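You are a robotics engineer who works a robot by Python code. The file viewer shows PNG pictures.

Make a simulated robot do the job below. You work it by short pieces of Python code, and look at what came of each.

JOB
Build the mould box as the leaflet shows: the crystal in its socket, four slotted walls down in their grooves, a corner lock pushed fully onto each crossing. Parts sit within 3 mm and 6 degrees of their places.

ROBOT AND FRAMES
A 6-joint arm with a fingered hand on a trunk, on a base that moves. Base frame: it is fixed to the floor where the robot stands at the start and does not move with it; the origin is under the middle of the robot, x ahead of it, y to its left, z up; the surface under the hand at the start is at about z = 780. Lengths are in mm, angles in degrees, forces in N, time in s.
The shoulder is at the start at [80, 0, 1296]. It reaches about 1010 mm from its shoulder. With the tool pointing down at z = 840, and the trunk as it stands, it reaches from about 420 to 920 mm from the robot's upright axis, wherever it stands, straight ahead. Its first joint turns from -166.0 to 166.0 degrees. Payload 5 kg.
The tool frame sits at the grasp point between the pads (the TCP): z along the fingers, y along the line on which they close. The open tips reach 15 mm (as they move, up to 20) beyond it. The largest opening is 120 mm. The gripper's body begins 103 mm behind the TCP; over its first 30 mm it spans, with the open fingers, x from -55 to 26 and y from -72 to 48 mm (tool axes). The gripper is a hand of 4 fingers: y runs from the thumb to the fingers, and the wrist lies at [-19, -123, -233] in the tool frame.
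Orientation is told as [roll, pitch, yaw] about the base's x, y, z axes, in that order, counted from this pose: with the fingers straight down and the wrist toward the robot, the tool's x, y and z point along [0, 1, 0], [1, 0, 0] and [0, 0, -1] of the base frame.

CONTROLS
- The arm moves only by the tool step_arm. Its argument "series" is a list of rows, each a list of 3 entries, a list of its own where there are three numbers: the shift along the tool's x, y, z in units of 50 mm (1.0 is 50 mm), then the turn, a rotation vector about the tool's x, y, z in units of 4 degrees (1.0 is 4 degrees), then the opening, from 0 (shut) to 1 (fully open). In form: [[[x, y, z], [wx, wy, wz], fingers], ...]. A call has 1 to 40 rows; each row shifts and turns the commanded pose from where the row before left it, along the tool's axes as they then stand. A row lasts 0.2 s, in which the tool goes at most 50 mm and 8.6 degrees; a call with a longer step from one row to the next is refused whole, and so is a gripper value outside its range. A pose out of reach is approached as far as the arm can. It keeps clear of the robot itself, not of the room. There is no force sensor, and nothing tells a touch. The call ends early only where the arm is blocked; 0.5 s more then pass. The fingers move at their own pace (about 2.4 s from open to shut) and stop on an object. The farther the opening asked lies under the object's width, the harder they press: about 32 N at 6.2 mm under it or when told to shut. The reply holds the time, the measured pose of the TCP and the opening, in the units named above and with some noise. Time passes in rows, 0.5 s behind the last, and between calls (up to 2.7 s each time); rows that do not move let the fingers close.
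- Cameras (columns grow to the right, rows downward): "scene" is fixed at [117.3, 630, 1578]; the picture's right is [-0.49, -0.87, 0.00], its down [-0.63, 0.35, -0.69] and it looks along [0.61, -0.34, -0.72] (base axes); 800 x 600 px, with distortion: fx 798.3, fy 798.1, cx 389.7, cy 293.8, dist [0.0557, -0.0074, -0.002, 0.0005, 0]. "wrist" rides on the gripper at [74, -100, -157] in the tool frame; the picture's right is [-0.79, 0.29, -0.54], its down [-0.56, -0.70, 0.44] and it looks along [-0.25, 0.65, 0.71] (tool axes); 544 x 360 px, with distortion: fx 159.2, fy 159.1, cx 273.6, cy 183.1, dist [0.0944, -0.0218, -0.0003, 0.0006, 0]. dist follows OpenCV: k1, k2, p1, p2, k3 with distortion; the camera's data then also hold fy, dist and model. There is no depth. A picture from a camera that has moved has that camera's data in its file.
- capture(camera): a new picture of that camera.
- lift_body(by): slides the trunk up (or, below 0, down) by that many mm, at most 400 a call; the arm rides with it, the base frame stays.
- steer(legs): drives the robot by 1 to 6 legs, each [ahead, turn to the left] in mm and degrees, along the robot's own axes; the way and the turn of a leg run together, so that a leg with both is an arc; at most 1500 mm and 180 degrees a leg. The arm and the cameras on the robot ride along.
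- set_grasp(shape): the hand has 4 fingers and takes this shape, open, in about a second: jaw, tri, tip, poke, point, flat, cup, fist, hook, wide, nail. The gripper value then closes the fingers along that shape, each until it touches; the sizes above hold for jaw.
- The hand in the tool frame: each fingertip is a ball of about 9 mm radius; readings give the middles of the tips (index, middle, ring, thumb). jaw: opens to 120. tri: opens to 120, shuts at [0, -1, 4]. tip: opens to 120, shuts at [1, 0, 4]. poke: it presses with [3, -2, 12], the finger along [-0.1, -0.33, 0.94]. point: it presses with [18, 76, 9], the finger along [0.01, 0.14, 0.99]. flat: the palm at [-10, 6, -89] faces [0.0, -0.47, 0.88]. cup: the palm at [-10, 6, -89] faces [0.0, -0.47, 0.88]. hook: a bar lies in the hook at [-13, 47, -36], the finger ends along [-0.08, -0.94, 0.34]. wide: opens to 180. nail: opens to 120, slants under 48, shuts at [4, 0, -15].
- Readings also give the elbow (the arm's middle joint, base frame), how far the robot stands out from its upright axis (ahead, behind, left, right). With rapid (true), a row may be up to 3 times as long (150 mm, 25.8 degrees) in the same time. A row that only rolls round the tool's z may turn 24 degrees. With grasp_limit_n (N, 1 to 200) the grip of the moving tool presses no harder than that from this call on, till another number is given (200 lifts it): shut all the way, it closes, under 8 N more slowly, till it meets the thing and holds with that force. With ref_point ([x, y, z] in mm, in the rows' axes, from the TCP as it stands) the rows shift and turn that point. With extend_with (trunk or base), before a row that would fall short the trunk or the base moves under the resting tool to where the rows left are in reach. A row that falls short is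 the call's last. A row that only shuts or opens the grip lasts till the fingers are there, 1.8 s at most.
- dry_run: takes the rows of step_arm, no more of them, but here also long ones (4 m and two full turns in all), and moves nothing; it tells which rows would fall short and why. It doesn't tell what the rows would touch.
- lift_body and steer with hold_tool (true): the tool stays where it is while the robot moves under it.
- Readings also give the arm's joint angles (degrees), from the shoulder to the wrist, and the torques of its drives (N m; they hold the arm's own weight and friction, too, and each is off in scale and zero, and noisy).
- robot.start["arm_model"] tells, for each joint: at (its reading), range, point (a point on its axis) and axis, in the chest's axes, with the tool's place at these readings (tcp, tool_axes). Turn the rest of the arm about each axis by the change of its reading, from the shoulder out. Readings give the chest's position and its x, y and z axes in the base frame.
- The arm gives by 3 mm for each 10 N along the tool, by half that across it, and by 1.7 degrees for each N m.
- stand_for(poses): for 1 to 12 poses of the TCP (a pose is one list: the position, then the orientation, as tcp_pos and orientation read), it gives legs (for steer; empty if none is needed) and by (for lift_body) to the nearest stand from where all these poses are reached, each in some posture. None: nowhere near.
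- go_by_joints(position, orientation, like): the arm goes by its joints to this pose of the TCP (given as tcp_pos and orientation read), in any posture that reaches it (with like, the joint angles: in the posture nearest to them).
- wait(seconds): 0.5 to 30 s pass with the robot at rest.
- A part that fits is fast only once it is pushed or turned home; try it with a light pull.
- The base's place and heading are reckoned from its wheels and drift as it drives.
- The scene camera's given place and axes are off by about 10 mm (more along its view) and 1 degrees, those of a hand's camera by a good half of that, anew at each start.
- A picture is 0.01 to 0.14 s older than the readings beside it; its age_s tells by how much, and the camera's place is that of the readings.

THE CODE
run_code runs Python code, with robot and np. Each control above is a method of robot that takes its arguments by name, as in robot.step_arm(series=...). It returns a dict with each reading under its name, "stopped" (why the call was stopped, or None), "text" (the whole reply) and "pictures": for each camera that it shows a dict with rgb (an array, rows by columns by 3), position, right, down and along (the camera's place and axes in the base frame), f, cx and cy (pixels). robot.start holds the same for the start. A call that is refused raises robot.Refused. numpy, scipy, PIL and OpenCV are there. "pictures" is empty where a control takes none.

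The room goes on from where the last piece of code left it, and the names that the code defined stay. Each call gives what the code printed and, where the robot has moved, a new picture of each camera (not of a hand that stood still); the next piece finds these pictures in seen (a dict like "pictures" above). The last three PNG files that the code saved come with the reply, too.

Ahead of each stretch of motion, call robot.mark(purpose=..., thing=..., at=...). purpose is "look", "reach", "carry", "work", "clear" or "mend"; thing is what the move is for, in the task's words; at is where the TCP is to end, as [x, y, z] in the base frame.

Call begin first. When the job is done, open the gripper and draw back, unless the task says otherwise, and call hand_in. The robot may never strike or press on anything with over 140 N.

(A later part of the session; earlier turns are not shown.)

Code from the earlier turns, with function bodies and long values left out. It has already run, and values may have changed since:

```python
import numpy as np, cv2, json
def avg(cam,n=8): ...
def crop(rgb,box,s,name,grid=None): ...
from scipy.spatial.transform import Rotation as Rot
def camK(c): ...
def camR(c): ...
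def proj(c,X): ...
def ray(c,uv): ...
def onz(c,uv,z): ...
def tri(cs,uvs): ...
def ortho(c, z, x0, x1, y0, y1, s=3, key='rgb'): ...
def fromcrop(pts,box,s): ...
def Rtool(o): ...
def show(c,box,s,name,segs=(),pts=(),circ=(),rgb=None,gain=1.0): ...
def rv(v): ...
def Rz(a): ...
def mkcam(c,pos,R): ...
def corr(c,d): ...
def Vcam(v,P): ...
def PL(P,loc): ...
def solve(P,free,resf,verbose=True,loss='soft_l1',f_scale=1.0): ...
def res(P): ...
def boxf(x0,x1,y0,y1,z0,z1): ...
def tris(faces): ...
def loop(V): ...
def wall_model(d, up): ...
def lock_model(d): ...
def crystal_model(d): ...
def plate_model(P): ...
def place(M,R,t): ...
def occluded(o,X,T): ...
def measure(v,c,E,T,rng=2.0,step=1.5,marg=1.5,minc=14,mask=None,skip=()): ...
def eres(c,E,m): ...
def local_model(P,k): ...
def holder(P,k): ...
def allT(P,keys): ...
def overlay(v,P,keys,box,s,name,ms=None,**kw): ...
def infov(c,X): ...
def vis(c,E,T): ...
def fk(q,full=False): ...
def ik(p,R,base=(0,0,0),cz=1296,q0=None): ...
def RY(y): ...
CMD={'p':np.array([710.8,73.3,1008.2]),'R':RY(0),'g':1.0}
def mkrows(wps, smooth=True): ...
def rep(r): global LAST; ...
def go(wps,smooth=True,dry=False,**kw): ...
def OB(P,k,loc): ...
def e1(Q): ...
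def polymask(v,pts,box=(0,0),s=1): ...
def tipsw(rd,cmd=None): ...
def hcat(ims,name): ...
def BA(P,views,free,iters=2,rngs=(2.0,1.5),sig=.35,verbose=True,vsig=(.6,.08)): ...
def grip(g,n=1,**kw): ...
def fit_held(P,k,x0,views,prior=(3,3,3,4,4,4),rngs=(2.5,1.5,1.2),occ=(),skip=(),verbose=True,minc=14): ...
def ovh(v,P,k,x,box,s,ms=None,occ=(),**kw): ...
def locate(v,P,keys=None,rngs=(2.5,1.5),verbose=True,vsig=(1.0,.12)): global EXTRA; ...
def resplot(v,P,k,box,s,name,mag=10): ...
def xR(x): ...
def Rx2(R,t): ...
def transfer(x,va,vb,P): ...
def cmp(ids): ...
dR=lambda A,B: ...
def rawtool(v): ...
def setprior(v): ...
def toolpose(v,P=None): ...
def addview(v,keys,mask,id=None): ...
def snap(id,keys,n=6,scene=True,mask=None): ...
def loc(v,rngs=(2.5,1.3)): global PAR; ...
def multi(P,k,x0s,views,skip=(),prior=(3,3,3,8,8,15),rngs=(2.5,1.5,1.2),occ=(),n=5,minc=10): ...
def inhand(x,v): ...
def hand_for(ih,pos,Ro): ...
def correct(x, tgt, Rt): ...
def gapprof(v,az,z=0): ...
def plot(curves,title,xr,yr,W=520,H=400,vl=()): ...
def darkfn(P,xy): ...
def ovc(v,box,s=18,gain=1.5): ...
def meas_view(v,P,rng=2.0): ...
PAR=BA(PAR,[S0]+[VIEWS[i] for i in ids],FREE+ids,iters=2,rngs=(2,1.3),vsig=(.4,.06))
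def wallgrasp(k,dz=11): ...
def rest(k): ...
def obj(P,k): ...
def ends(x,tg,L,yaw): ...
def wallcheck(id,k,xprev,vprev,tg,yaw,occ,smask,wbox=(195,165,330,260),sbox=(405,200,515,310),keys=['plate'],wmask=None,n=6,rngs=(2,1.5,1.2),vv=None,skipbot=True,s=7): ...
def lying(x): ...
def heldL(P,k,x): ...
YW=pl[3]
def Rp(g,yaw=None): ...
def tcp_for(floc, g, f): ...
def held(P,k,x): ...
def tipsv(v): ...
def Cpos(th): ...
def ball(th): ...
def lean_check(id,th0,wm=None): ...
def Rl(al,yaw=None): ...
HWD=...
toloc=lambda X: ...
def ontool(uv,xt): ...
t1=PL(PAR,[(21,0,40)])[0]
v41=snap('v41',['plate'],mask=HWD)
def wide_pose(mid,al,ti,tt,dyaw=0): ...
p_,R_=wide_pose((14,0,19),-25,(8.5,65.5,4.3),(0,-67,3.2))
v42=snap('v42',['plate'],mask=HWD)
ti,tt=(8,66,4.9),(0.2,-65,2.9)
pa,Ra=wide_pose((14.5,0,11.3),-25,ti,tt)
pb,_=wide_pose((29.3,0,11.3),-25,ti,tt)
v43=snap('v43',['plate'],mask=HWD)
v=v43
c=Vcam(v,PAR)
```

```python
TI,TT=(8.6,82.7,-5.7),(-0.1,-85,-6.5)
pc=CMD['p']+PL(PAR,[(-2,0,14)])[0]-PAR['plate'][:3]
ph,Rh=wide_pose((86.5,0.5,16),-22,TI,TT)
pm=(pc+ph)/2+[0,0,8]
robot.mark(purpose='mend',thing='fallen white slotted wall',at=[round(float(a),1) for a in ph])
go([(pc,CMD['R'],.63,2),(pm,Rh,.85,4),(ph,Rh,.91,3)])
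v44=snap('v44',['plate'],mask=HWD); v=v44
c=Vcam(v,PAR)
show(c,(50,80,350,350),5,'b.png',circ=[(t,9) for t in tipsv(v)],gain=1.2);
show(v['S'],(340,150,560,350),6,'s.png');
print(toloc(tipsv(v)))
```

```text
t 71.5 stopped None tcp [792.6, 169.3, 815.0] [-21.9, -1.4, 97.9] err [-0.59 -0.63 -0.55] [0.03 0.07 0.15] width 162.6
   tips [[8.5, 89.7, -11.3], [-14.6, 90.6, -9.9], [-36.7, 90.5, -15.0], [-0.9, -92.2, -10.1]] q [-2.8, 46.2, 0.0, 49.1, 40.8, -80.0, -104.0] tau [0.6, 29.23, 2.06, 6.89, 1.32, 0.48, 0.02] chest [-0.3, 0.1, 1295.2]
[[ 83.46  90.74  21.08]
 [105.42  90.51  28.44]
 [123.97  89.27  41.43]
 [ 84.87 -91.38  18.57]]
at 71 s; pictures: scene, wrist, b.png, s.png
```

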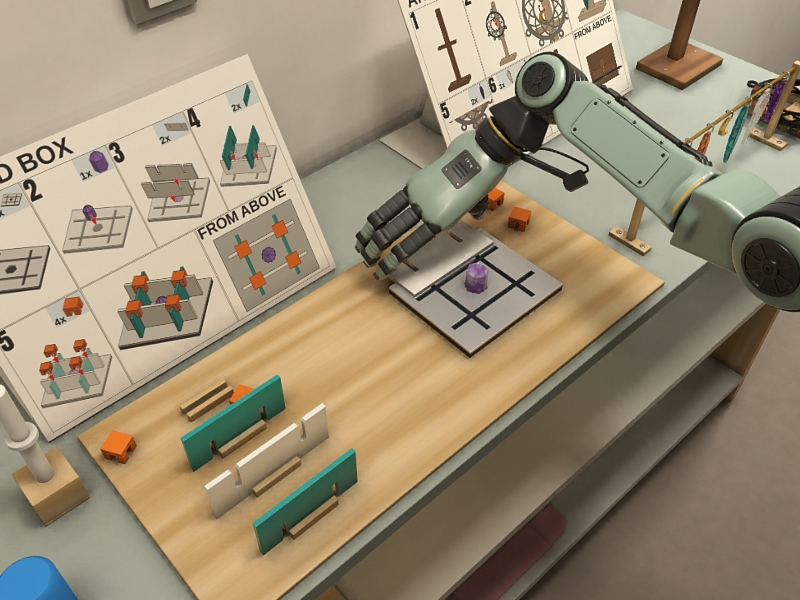

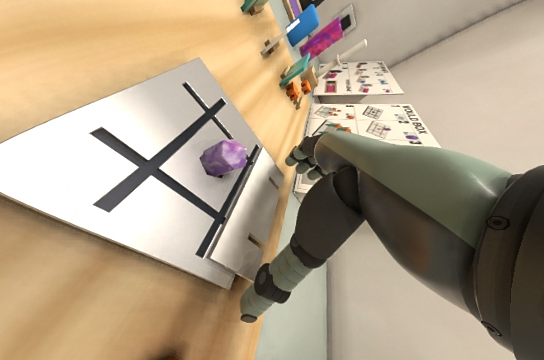

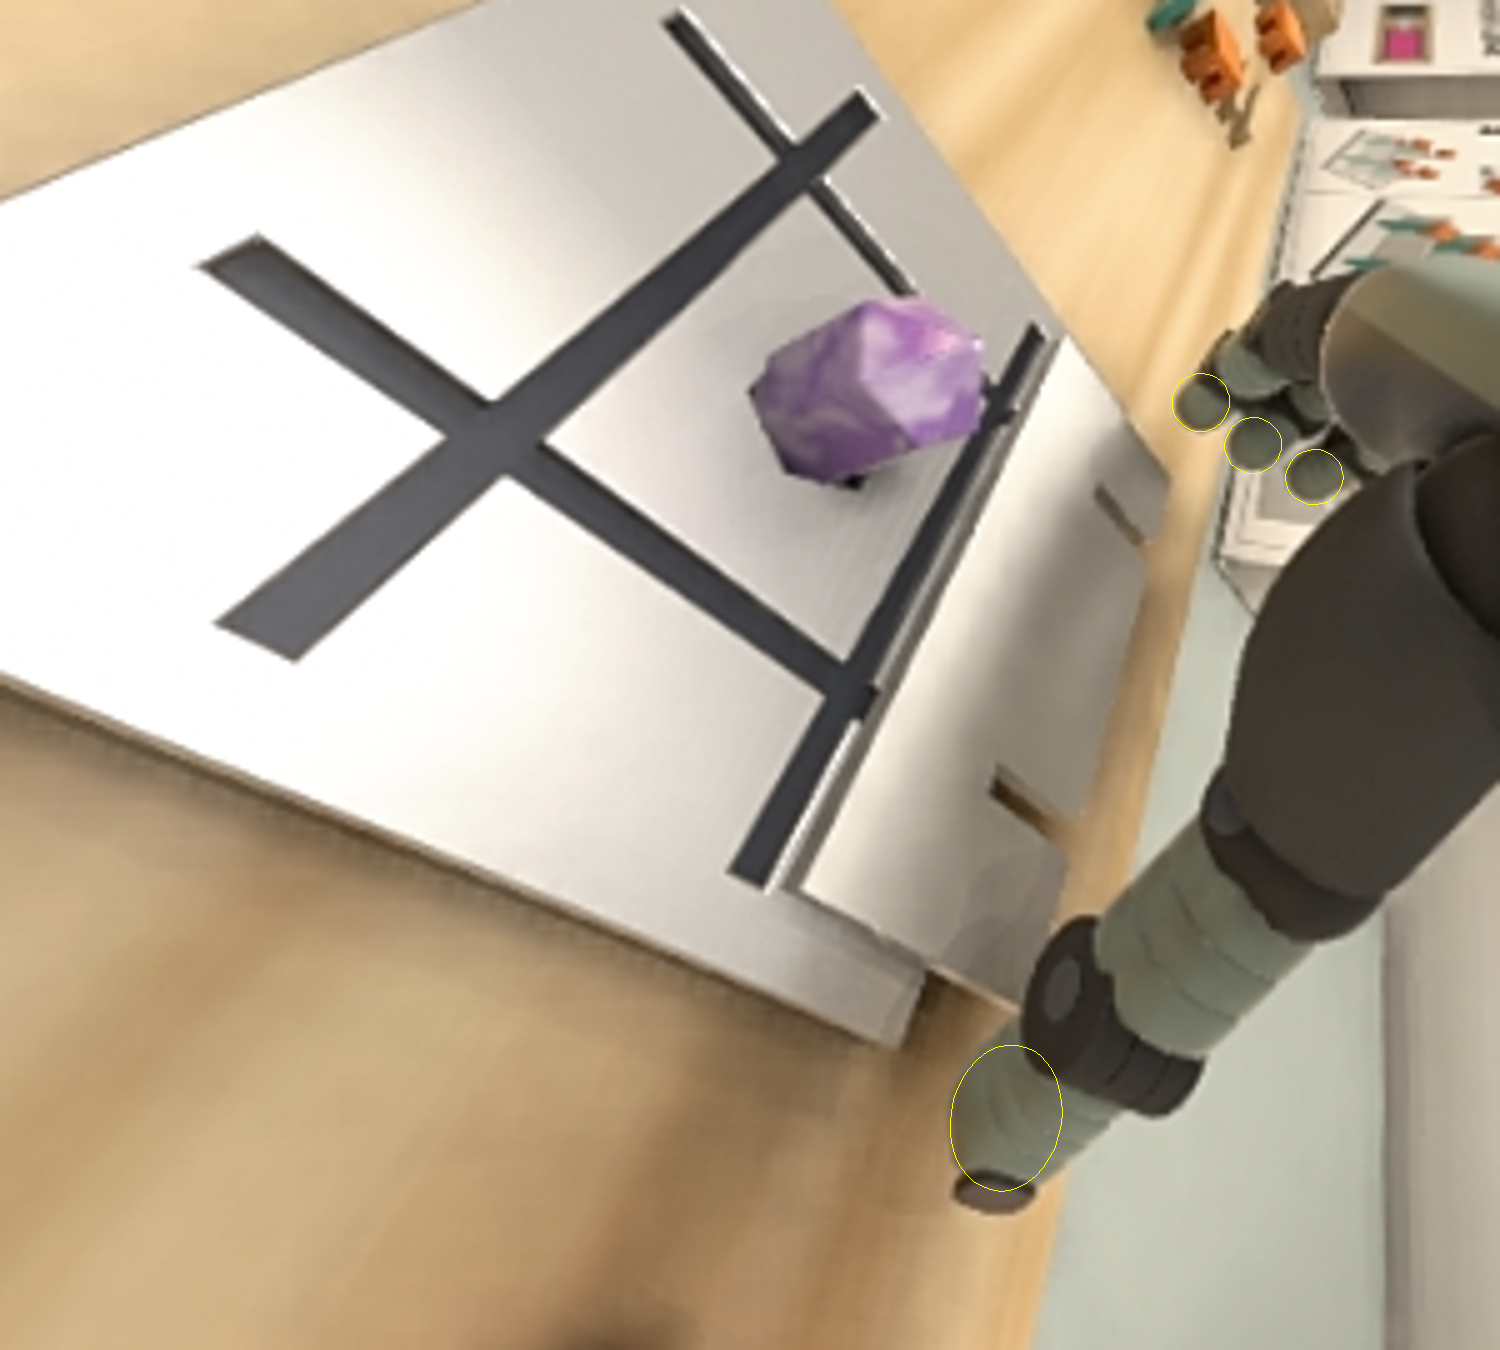

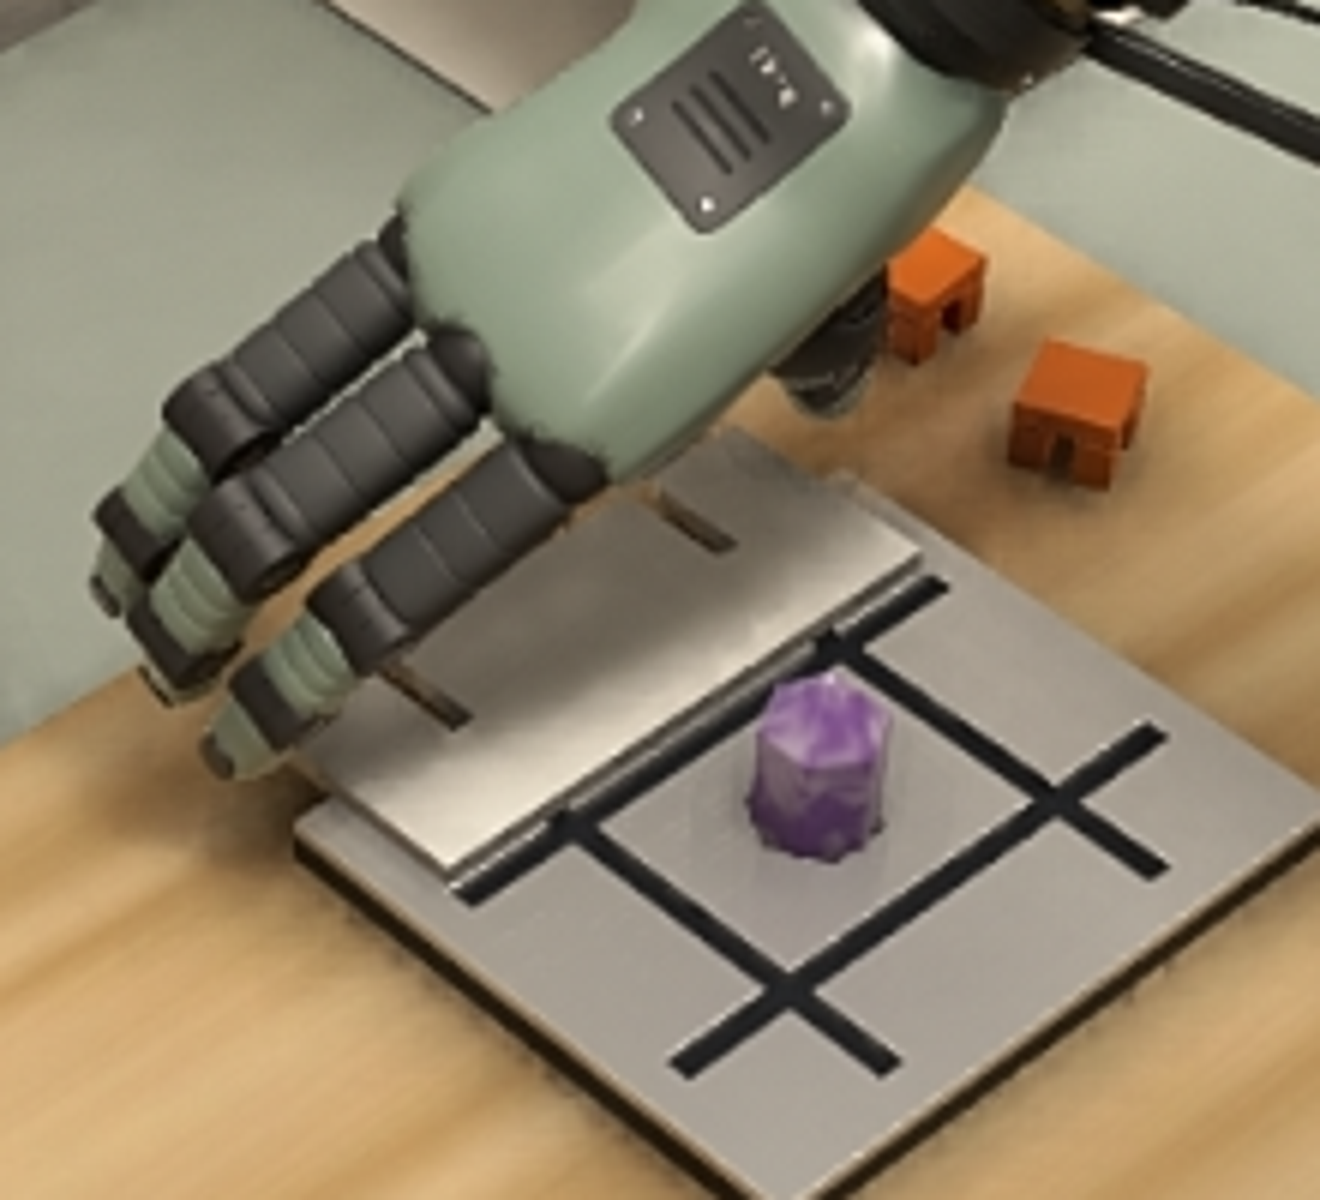

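```python
v=v44
HW2=polymask(v,[(1499,260),(1340,265),(1265,275),(1215,330),(1165,390),(1175,430),(1280,510),(1230,660),(1205,780),(1185,830),(1085,905),(1030,945),(1012,1015),(955,1070),(940,1130),(945,1200),(1000,1225),(1050,1205),(1120,1135),(1215,1095),(1225,1040),(1330,955),(1400,910),(1499,810)],(50,80),5)|HWD&(np.arange(544)[None]>325)
v['mask']=HW2
sm=polymask(v['S'],[(80,600),(90,500),(160,390),(380,230),(400,170),(620,0),(1100,0),(1010,110),(890,280),(870,420),(790,420),(740,410),(610,500),(385,690),(300,760),(220,790),(190,745),(130,690)],(340,150),6)
x0=np.r_[PL(PAR,[(38,0.5,3)])[0],0,90,10.4]; PAR['@W1']=x0
v['occ']=['plate','CS','@W1']; loc(v)
x=multi(PAR,'W1',[np.r_[PL(PAR,[(xx,0.5,3+dz)])[0],0,90+tl,10.4] for xx in (37,39,41) for dz,tl in ((0,0),(3,5),(6,10))],[(v,HW2),(v['S'],sm)],prior=(3,3,3,1,5,3),occ=['CS'])
x,ms=fit_held(PAR,'W1',x,[(v,HW2),(v['S'],sm)],prior=(3,3,3,1,5,3),occ=['CS'],minc=10,rngs=(1.5,1.2))
PAR['@W1']=x; xl5=x
print('local',toloc(x[:3]),x[3:])
hcat([ovh(v,PAR,'W1',x,(190,135,295,295),7,ms[0],occ=['CS']),ovh(v['S'],PAR,'W1',x,(375,205,515,320),7,ms[1],occ=['CS'])],'a.png')
print(toloc(tipsv(v)))
```

```text
v44 [ 1.14 -0.85 -0.35 -0.06 -0.15 -0.11] +- [0.13 0.11 0.07 0.03 0.05 0.04]
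rms 0.6415432618053839 1053
v44 {'plate': (1047, 0.47)}
tool-cmd [-1.23 -0.47  0.29] [-0.01  0.02  0.25]
(799.8, array([739.74, 158.94, 806.69,   0.17,  89.53,  10.93]))
(799.0, array([739.76, 158.95, 806.68,   0.17,  89.52,  10.9 ]))
(798.7, array([739.77, 158.95, 806.66,   0.17,  89.51,  10.91]))
(796.9, array([739.77, 158.95, 806.66,   0.17,  89.49,  10.9 ]))
(796.0, array([739.76, 158.95, 806.67,   0.17,  89.51,  10.9 ]))
x [739.76 158.95 806.67   0.17  89.5   10.91] +- [0.08 0.05 0.13 0.07 0.15 0.06]
rms 0.36791147588274353 922
[(547, 0.25), (369, 0.26)]
local [[38.24  0.3   3.08]] [ 0.17 89.5  10.91]
[[ 83.13  91.15  21.68]
 [105.09  90.95  29.03]
 [123.65  89.77  42.02]
 [ 84.67 -90.98  19.76]]
at 71 s; pictures: a.png
```

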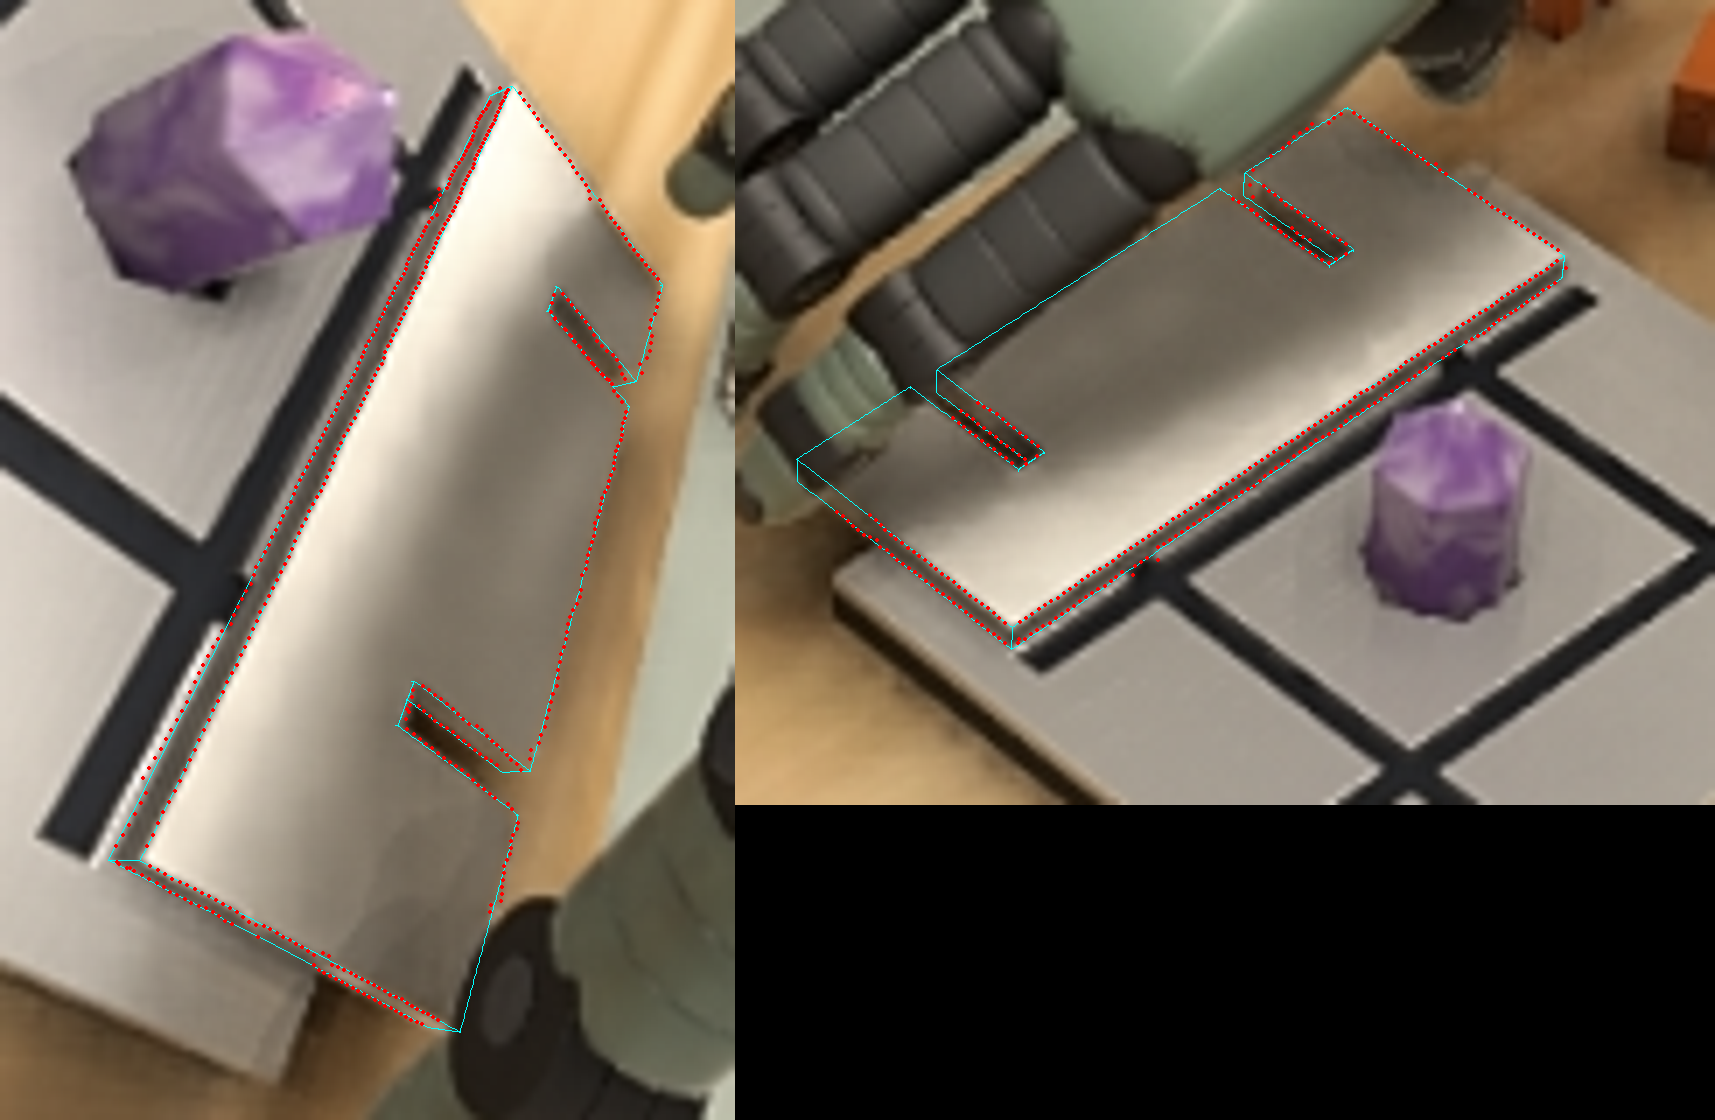

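```python
pp,Rp_=wide_pose((87.8,0.3,2.3),-22,TI,TT,dyaw=0.3)
robot.mark(purpose='mend',thing='fallen white slotted wall',at=[round(float(a),1) for a in pp])
go([(pp,Rp_,.89,4),(pp,Rp_,.79,1),(pp,Rp_,.79,5)],grasp_limit_n=7)
v45=snap('v45',['plate'],mask=HW2); v=v45
c=Vcam(v,PAR)
show(c,(150,100,350,340),6,'b.png',circ=[(t,9) for t in tipsv(v)],gain=1.2);
show(v['S'],(340,150,560,350),6,'s.png');
print(toloc(tipsv(v)))
```

```text
t 73.8 stopped None tcp [795.0, 169.9, 800.4] [-21.9, -1.4, 97.9] err [ 0.51 -0.1  -1.45] [ 0.02  0.07 -0.15] width 144.8
   tips [[8.2, 82.8, -4.0], [-13.7, 78.4, -3.5], [-36.0, 74.9, -3.1], [-0.7, -81.9, -5.2]] q [-2.8, 47.0, 0.0, 45.3, 41.3, -77.7, -106.1] tau [0.49, 29.28, 2.04, 6.33, 1.22, 0.26, 0.02] chest [-0.2, 0.0, 1295.2]
[[ 89.5   83.59   0.11]
 [109.75  78.06   7.74]
 [130.39  73.4   15.64]
 [ 89.78 -81.36   0.2 ]]
at 74 s; pictures: scene, wrist, b.png, s.png
```

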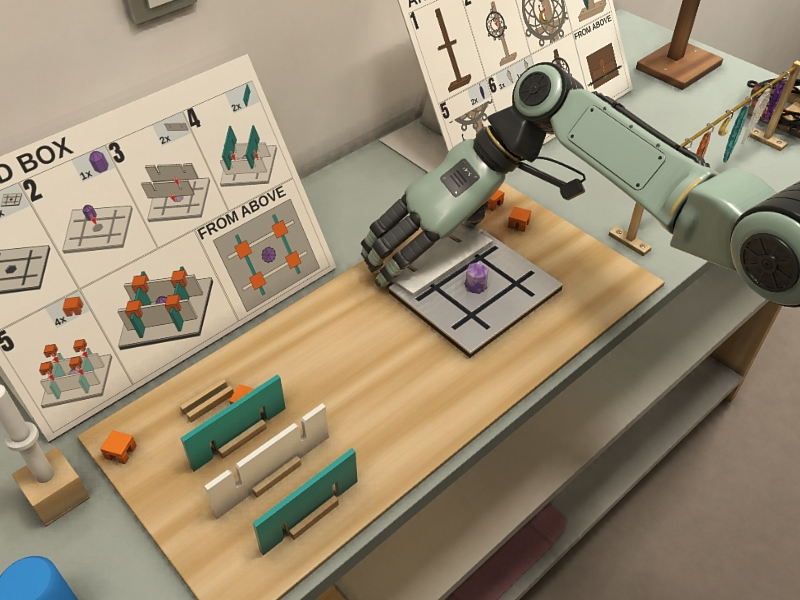

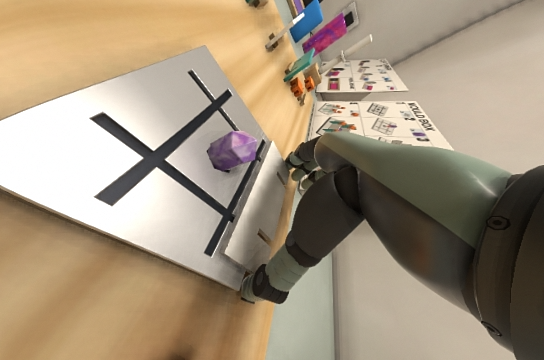

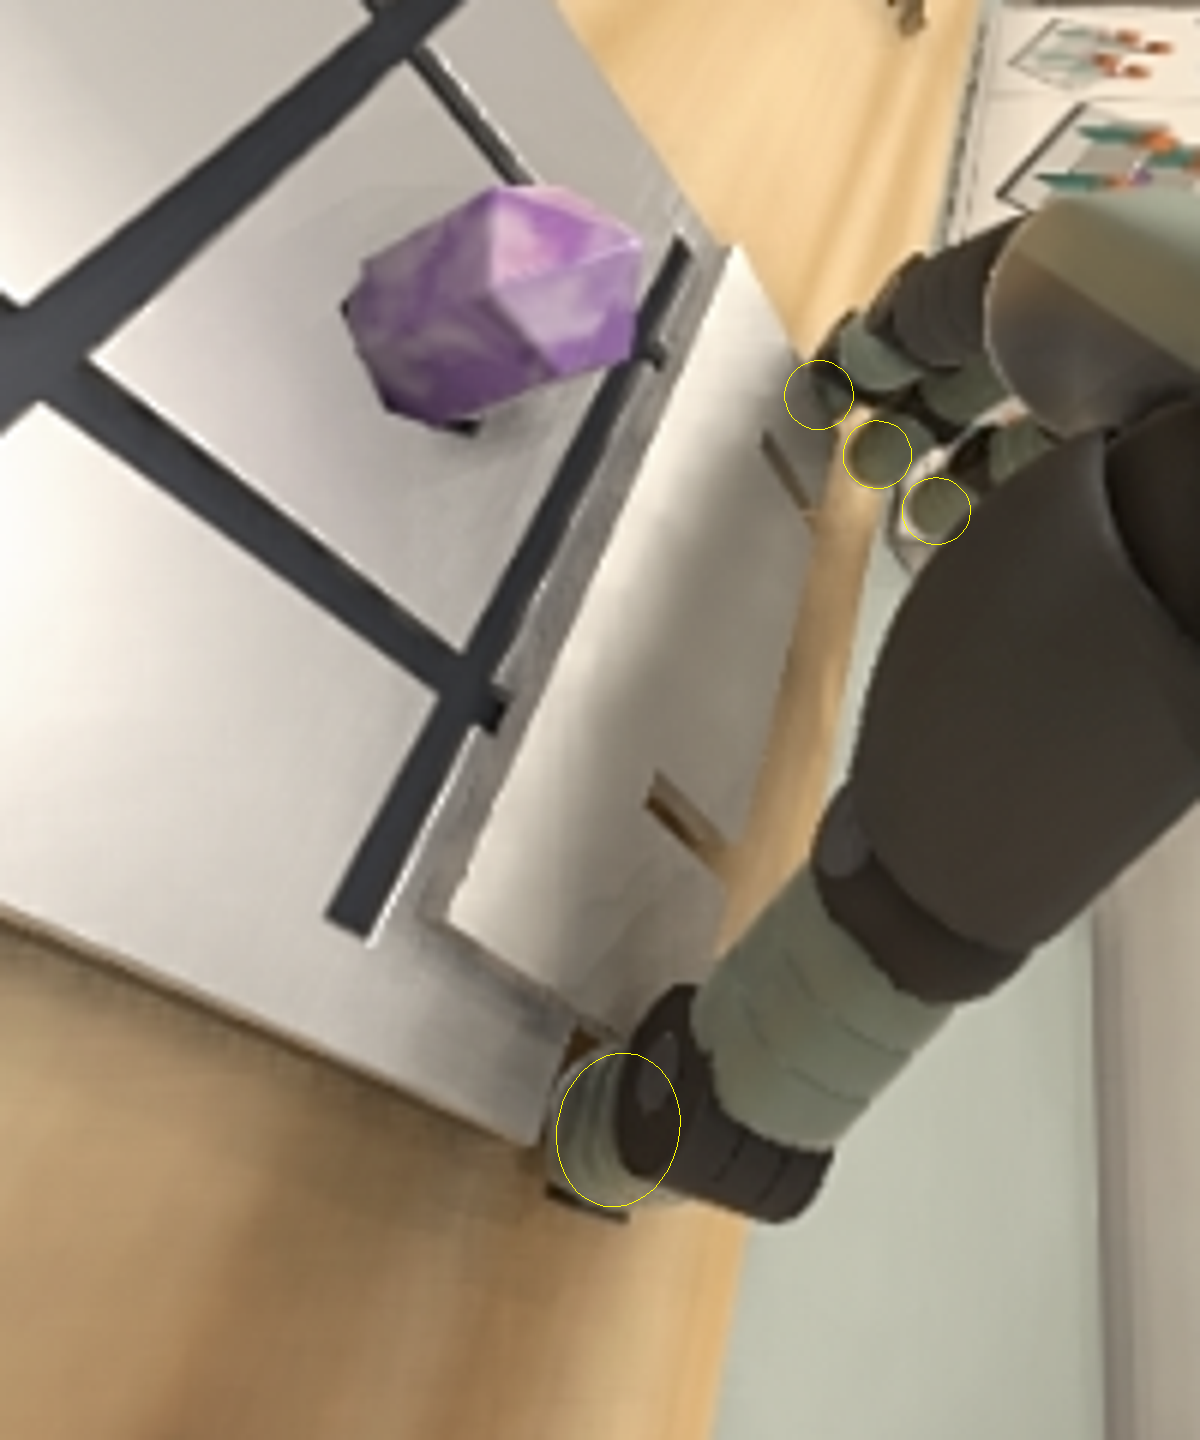

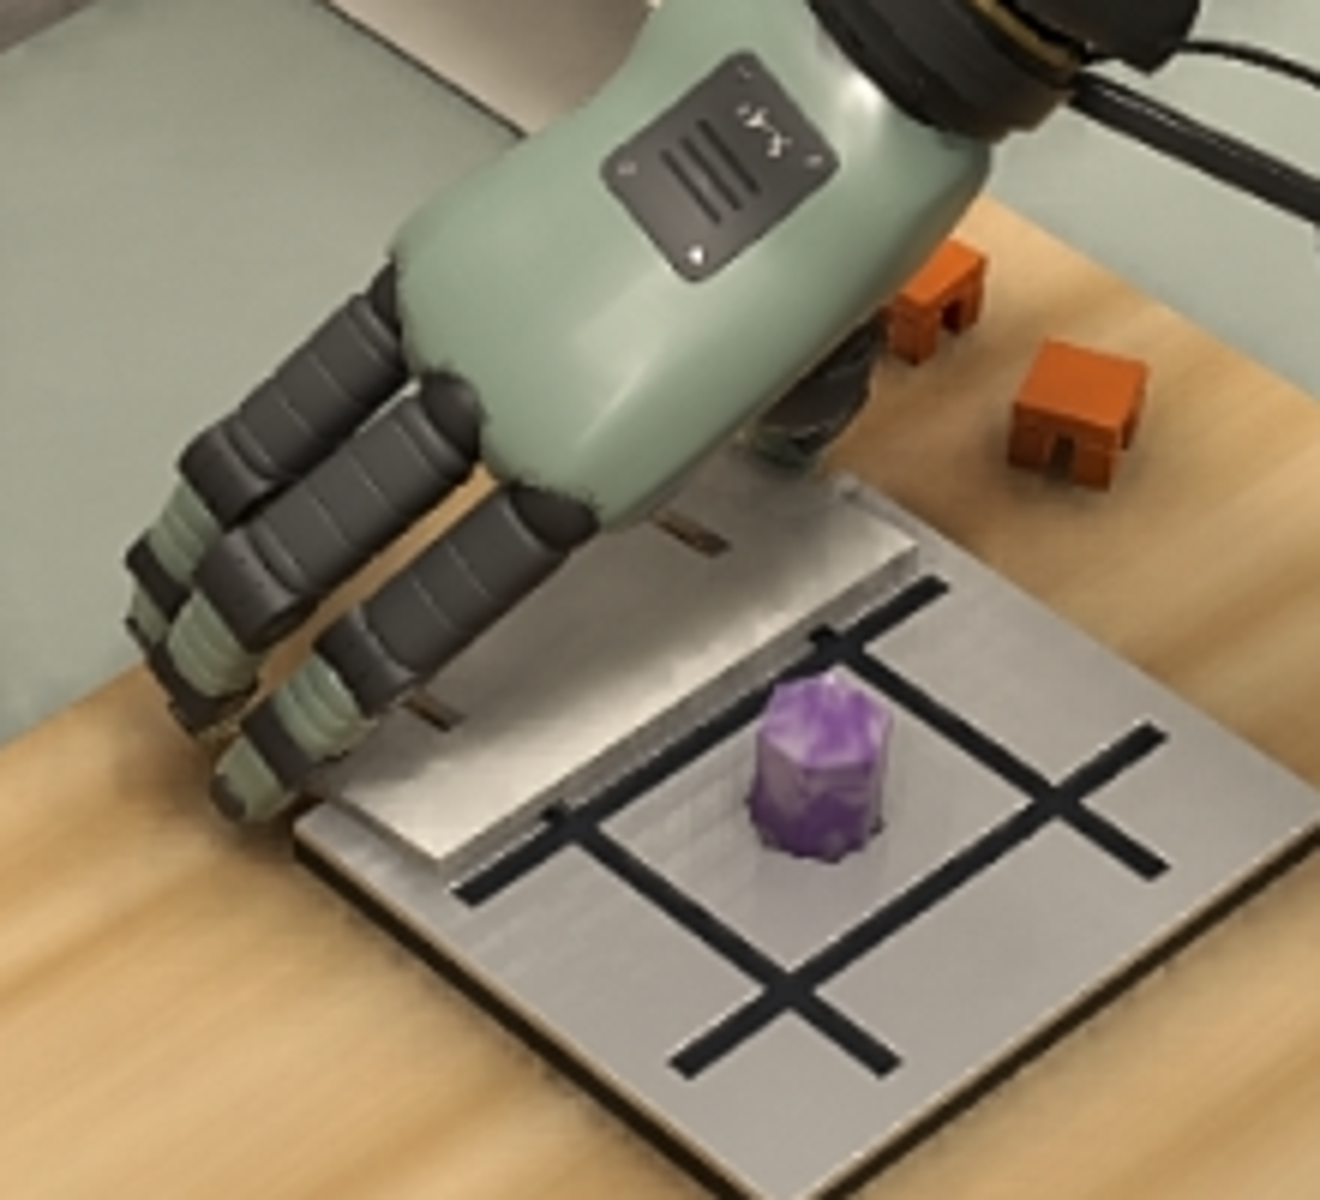

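```python
v=v45
HW3=polymask(v,[(1199,185),(1040,190),(1010,210),(915,245),(860,305),(830,315),(795,350),(800,385),(835,410),(850,480),(895,545),(905,575),(865,660),(845,780),(810,820),(800,875),(700,970),(660,985),(620,1035),(570,1050),(535,1120),(540,1205),(630,1235),(790,1235),(845,1180),(850,1140),(965,1015),(1040,965),(1199,820)],(150,100),6)|HWD&(np.arange(544)[None]>335)
v['mask']=HW3
sm=polymask(v['S'],[(115,640),(120,550),(175,450),(370,280),(390,220),(640,60),(650,0),(1100,0),(1090,140),(1000,160),(890,320),(870,420),(820,475),(750,460),(720,450),(600,545),(400,715),(320,800),(240,835),(200,790),(170,720)],(340,150),6)
v['occ']=['plate','CS','@W1']; loc(v)
x=multi(PAR,'W1',[np.r_[PL(PAR,[(xx,0.5,3+dz)])[0],0,90+tl,10.9] for xx in (38,39.5,41) for dz,tl in ((0,0),(2,3),(4,6))],[(v,HW3),(v['S'],sm)],prior=(3,3,3,1,5,3),occ=['CS'])
x,ms=fit_held(PAR,'W1',x,[(v,HW3),(v['S'],sm)],prior=(3,3,3,1,5,3),occ=['CS'],minc=10,rngs=(1.5,1.2))
PAR['@W1']=x; xl6=x
print('local',toloc(x[:3]),x[3:])
hcat([ovh(v,PAR,'W1',x,(200,130,305,295),7,ms[0],occ=['CS']),ovh(v['S'],PAR,'W1',x,(375,205,515,320),7,ms[1],occ=['CS'])],'a.png')
print(toloc(tipsv(v)))
print('tips in wall frame',(tipsv(v)-x[:3])@xR(x))
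```

```text
v45 [ 0.61 -0.63 -0.27  0.07 -0.03 -0.1 ] +- [0.11 0.09 0.06 0.03 0.04 0.03]
rms 0.5305171514037692 1067
v45 {'plate': (1061, 0.4)}
tool-cmd [ 0.38 -0.08 -0.2 ] [ 0.13 -0.07 -0.14]
(499.8, array([740.76, 160.14, 808.7 ,   0.68,  94.74,  11.14]))
(498.0, array([740.89, 160.24, 808.55,   0.79,  94.56,  11.19]))
(480.1, array([740.32, 160.08, 809.1 ,   0.81,  94.82,  11.42]))
(475.0, array([740.42, 159.95, 809.  ,   0.87,  94.82,  11.47]))
(467.7, array([740.39, 159.96, 808.97,   0.8 ,  94.78,  11.46]))
x [740.65 160.09 808.81   0.75  94.79  11.23] +- [0.12 0.07 0.16 0.1  0.15 0.09]
rms 0.6007728836923945 709
[(420, 0.44), (283, 0.5)]
local [[39.32  1.27  5.22]] [ 0.75 94.79 11.23]
[[ 88.93  84.22   0.84]
 [109.19  78.73   8.48]
 [129.83  74.13  16.39]
 [ 89.56 -80.72   1.01]]
tips in wall frame [[  0.83  82.62  50.34]
 [ -8.52  77.08  69.86]
 [-18.15  72.42  89.73]
 [ -0.61 -82.31  49.89]]
at 74 s; pictures: a.png
```

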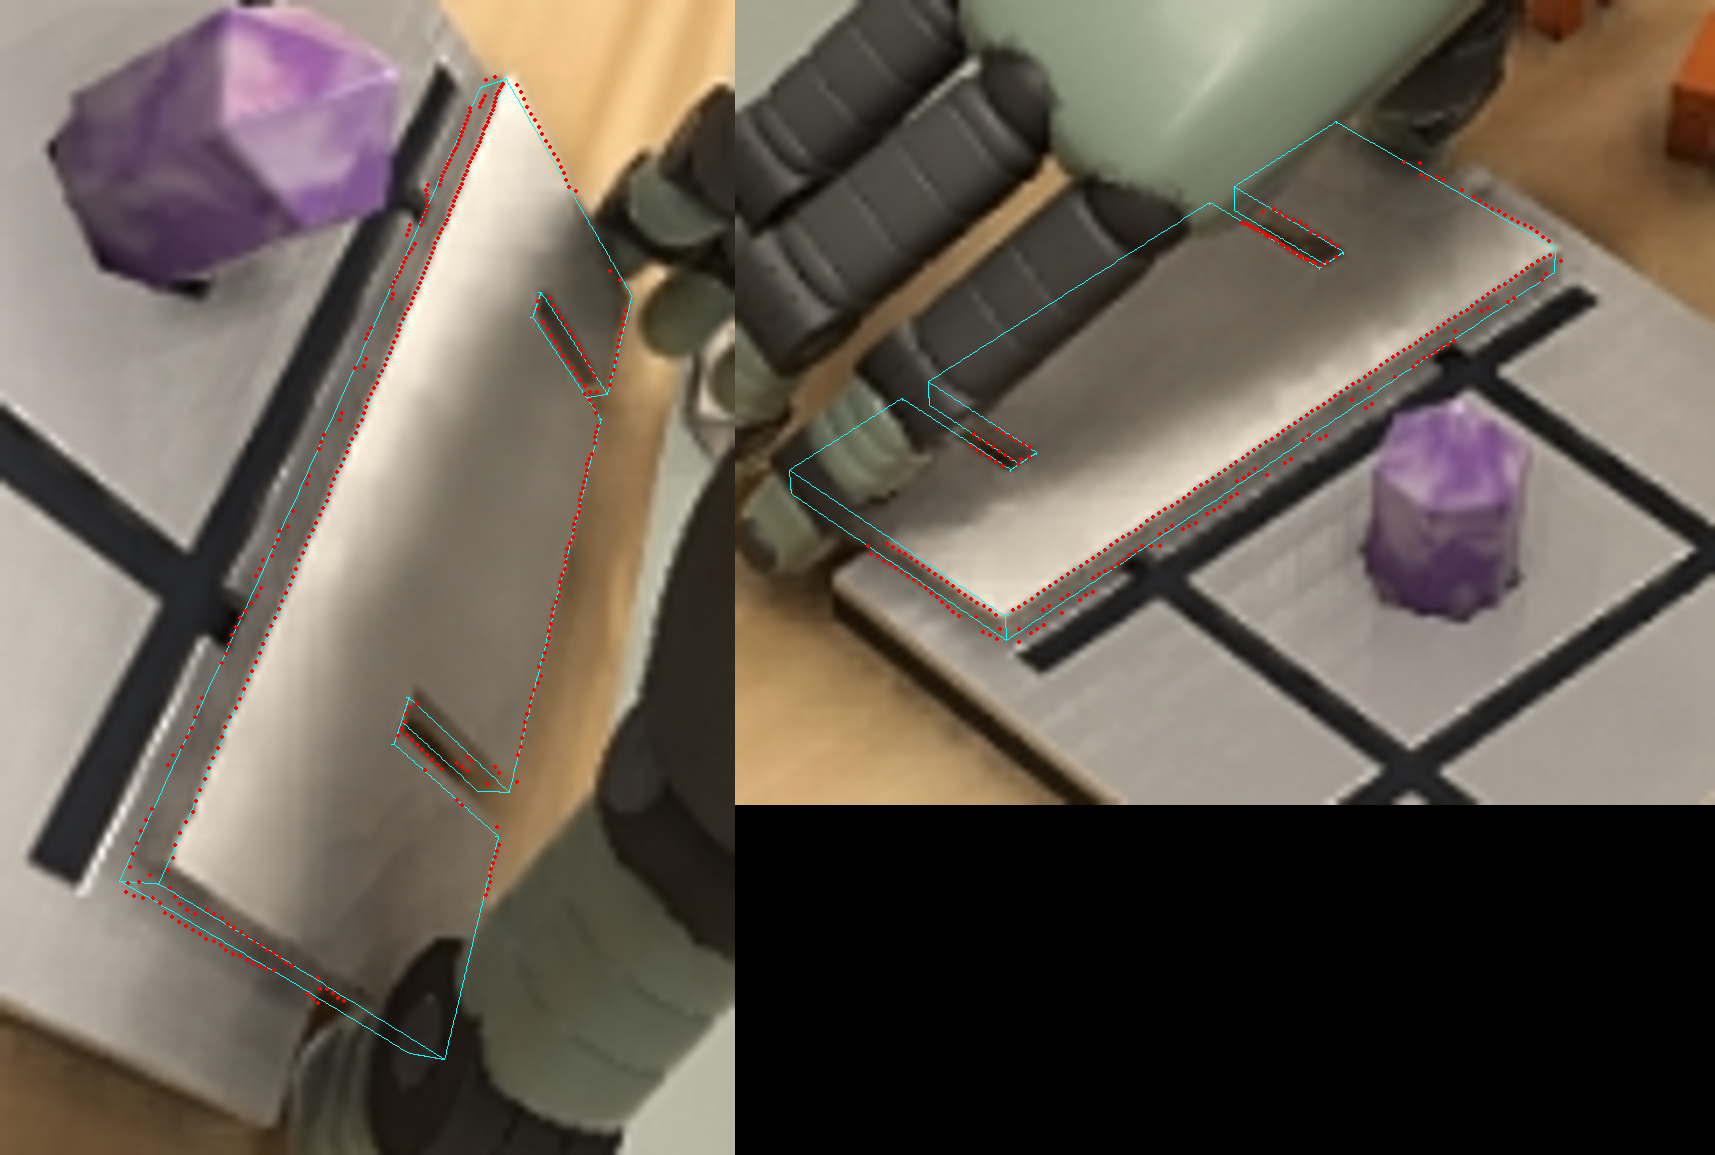

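```python
x=multi(PAR,'W1',[np.r_[PL(PAR,[(xx,yy,3+dz)])[0],0,90+tl,10.9] for xx in (38.5,40) for yy in (0.3,1.3,2.3) for dz,tl in ((2.6,4),(3.6,5.6),(4.6,7.2))],[(v,HW3),(v['S'],sm)],prior=(3,3,3,.3,5,1),occ=['CS'],rngs=(1.8,1.3,1.2))
x,ms=fit_held(PAR,'W1',x,[(v,HW3),(v['S'],sm)],prior=(3,3,3,1,5,3),occ=['CS'],minc=10,rngs=(1.5,1.2))
PAR['@W1']=x; xl6=x
print('local',toloc(x[:3]),x[3:])
hcat([ovh(v,PAR,'W1',x,(200,130,305,295),7,ms[0],occ=['CS']),ovh(v['S'],PAR,'W1',x,(375,205,515,320),7,ms[1],occ=['CS'])],'a.png')
print('tips in wall frame',(tipsv(v)-x[:3])@xR(x))
```

```text
(607.9, array([739.39, 161.25, 810.25,  -0.02,  95.4 ,  10.61]))
(605.4, array([739.34, 161.23, 810.28,  -0.03,  95.41,  10.63]))
(605.4, array([739.34, 161.23, 810.28,  -0.03,  95.41,  10.63]))
(605.1, array([739.36, 161.23, 810.26,  -0.03,  95.4 ,  10.63]))
(604.6, array([739.38, 161.23, 810.25,  -0.01,  95.4 ,  10.65]))
x [739.33 161.22 810.28  -0.03  95.41  10.63] +- [0.1  0.06 0.13 0.08 0.13 0.07]
rms 0.48795744050830725 752
[(454, 0.29), (292, 0.49)]
local [[38.23  2.62  6.69]] [-0.03 95.41 10.63]
tips in wall frame [[  0.99  81.38  51.38]
 [ -8.53  75.8   70.81]
 [-18.34  71.1   90.59]
 [  0.87 -83.56  51.28]]
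at 74 s; pictures: a.png
```

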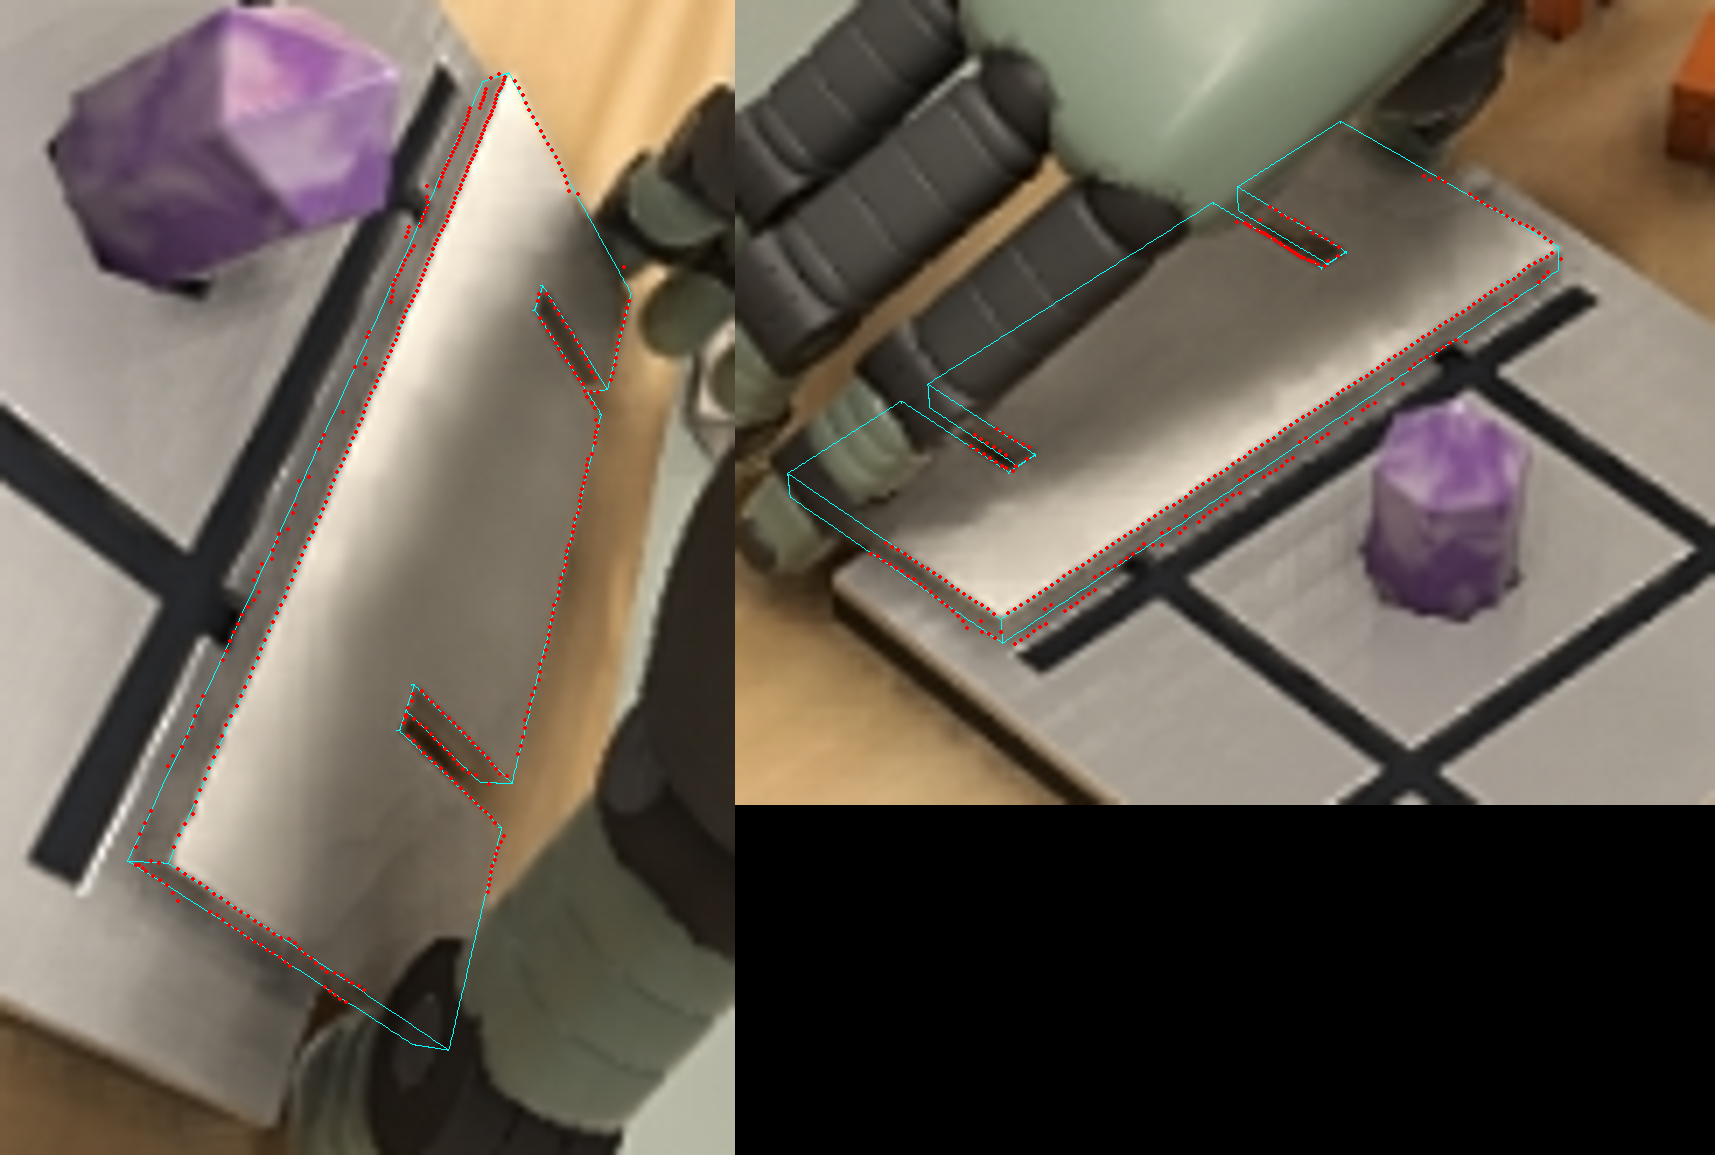

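```python
p,R=toolpose(v45); Pw=xl6[:3]+xR(xl6)@[0.95,0,51.3]; Pm=R.T@(Pw-p); print(toloc(Pw),Pm)
Rw0=rv(np.array([0,0,-0.2]))@R      # measured hand orientation, wall yaw taken out
def Parc(th,C): t=np.radians(th); return np.array([C[0]+51.3*np.cos(t)-2.05*np.sin(t),0,C[1]+51.3*np.sin(t)+2.05*np.cos(t)])
def handP(Ploc,dal=0):
    R=Rz(YW)@rv([0,dal,0])@Rz(-YW)@Rw0; return PL(PAR,[Ploc])[0]-R@Pm,R
w1=handP(Parc(8,(36,0))); w2=handP(Parc(17,(33.5,-.9))); w3=handP(Parc(26,(32,-2.1)))
robot.mark(purpose='mend',thing='fallen white slotted wall',at=[round(float(a),1) for a in w3[0]])
go([(*w1,.79,3),(*w2,.79,2),(*w3,.79,2)],grasp_limit_n=3.5)
v46=snap('v46',['plate'],mask=HW3); v=v46
c=Vcam(v,PAR)
show(c,(150,100,350,340),6,'b.png',circ=[(t,9) for t in tipsv(v)],gain=1.2);
show(v['S'],(340,150,560,350),6,'s.png');
print(toloc(tipsv(v)))
```

```text
[[89.21  2.84  0.91]] [ 3.84  1.54 -4.59]
t 75.6 stopped None tcp [784.7, 165.0, 823.2] [-21.9, -1.4, 98.0] err [1.12 0.06 0.23] [-0.11  0.14  0.29] width 147.0
   tips [[8.1, 80.7, -3.8], [-13.7, 79.4, -3.6], [-36.0, 74.9, -3.1], [0.0, -85.2, -7.0]] q [-2.5, 44.4, 0.0, 53.7, 40.6, -82.3, -102.4] tau [0.15, 29.35, 2.5, 6.53, 1.24, 0.44, 0.04] chest [-0.1, 0.1, 1295.2]
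[[ 78.16  79.49  21.03]
 [ 98.36  77.09  29.  ]
 [118.99  71.48  36.8 ]
 [ 77.24 -86.63  22.6 ]]
at 76 s; pictures: scene, wrist, b.png, s.png
```

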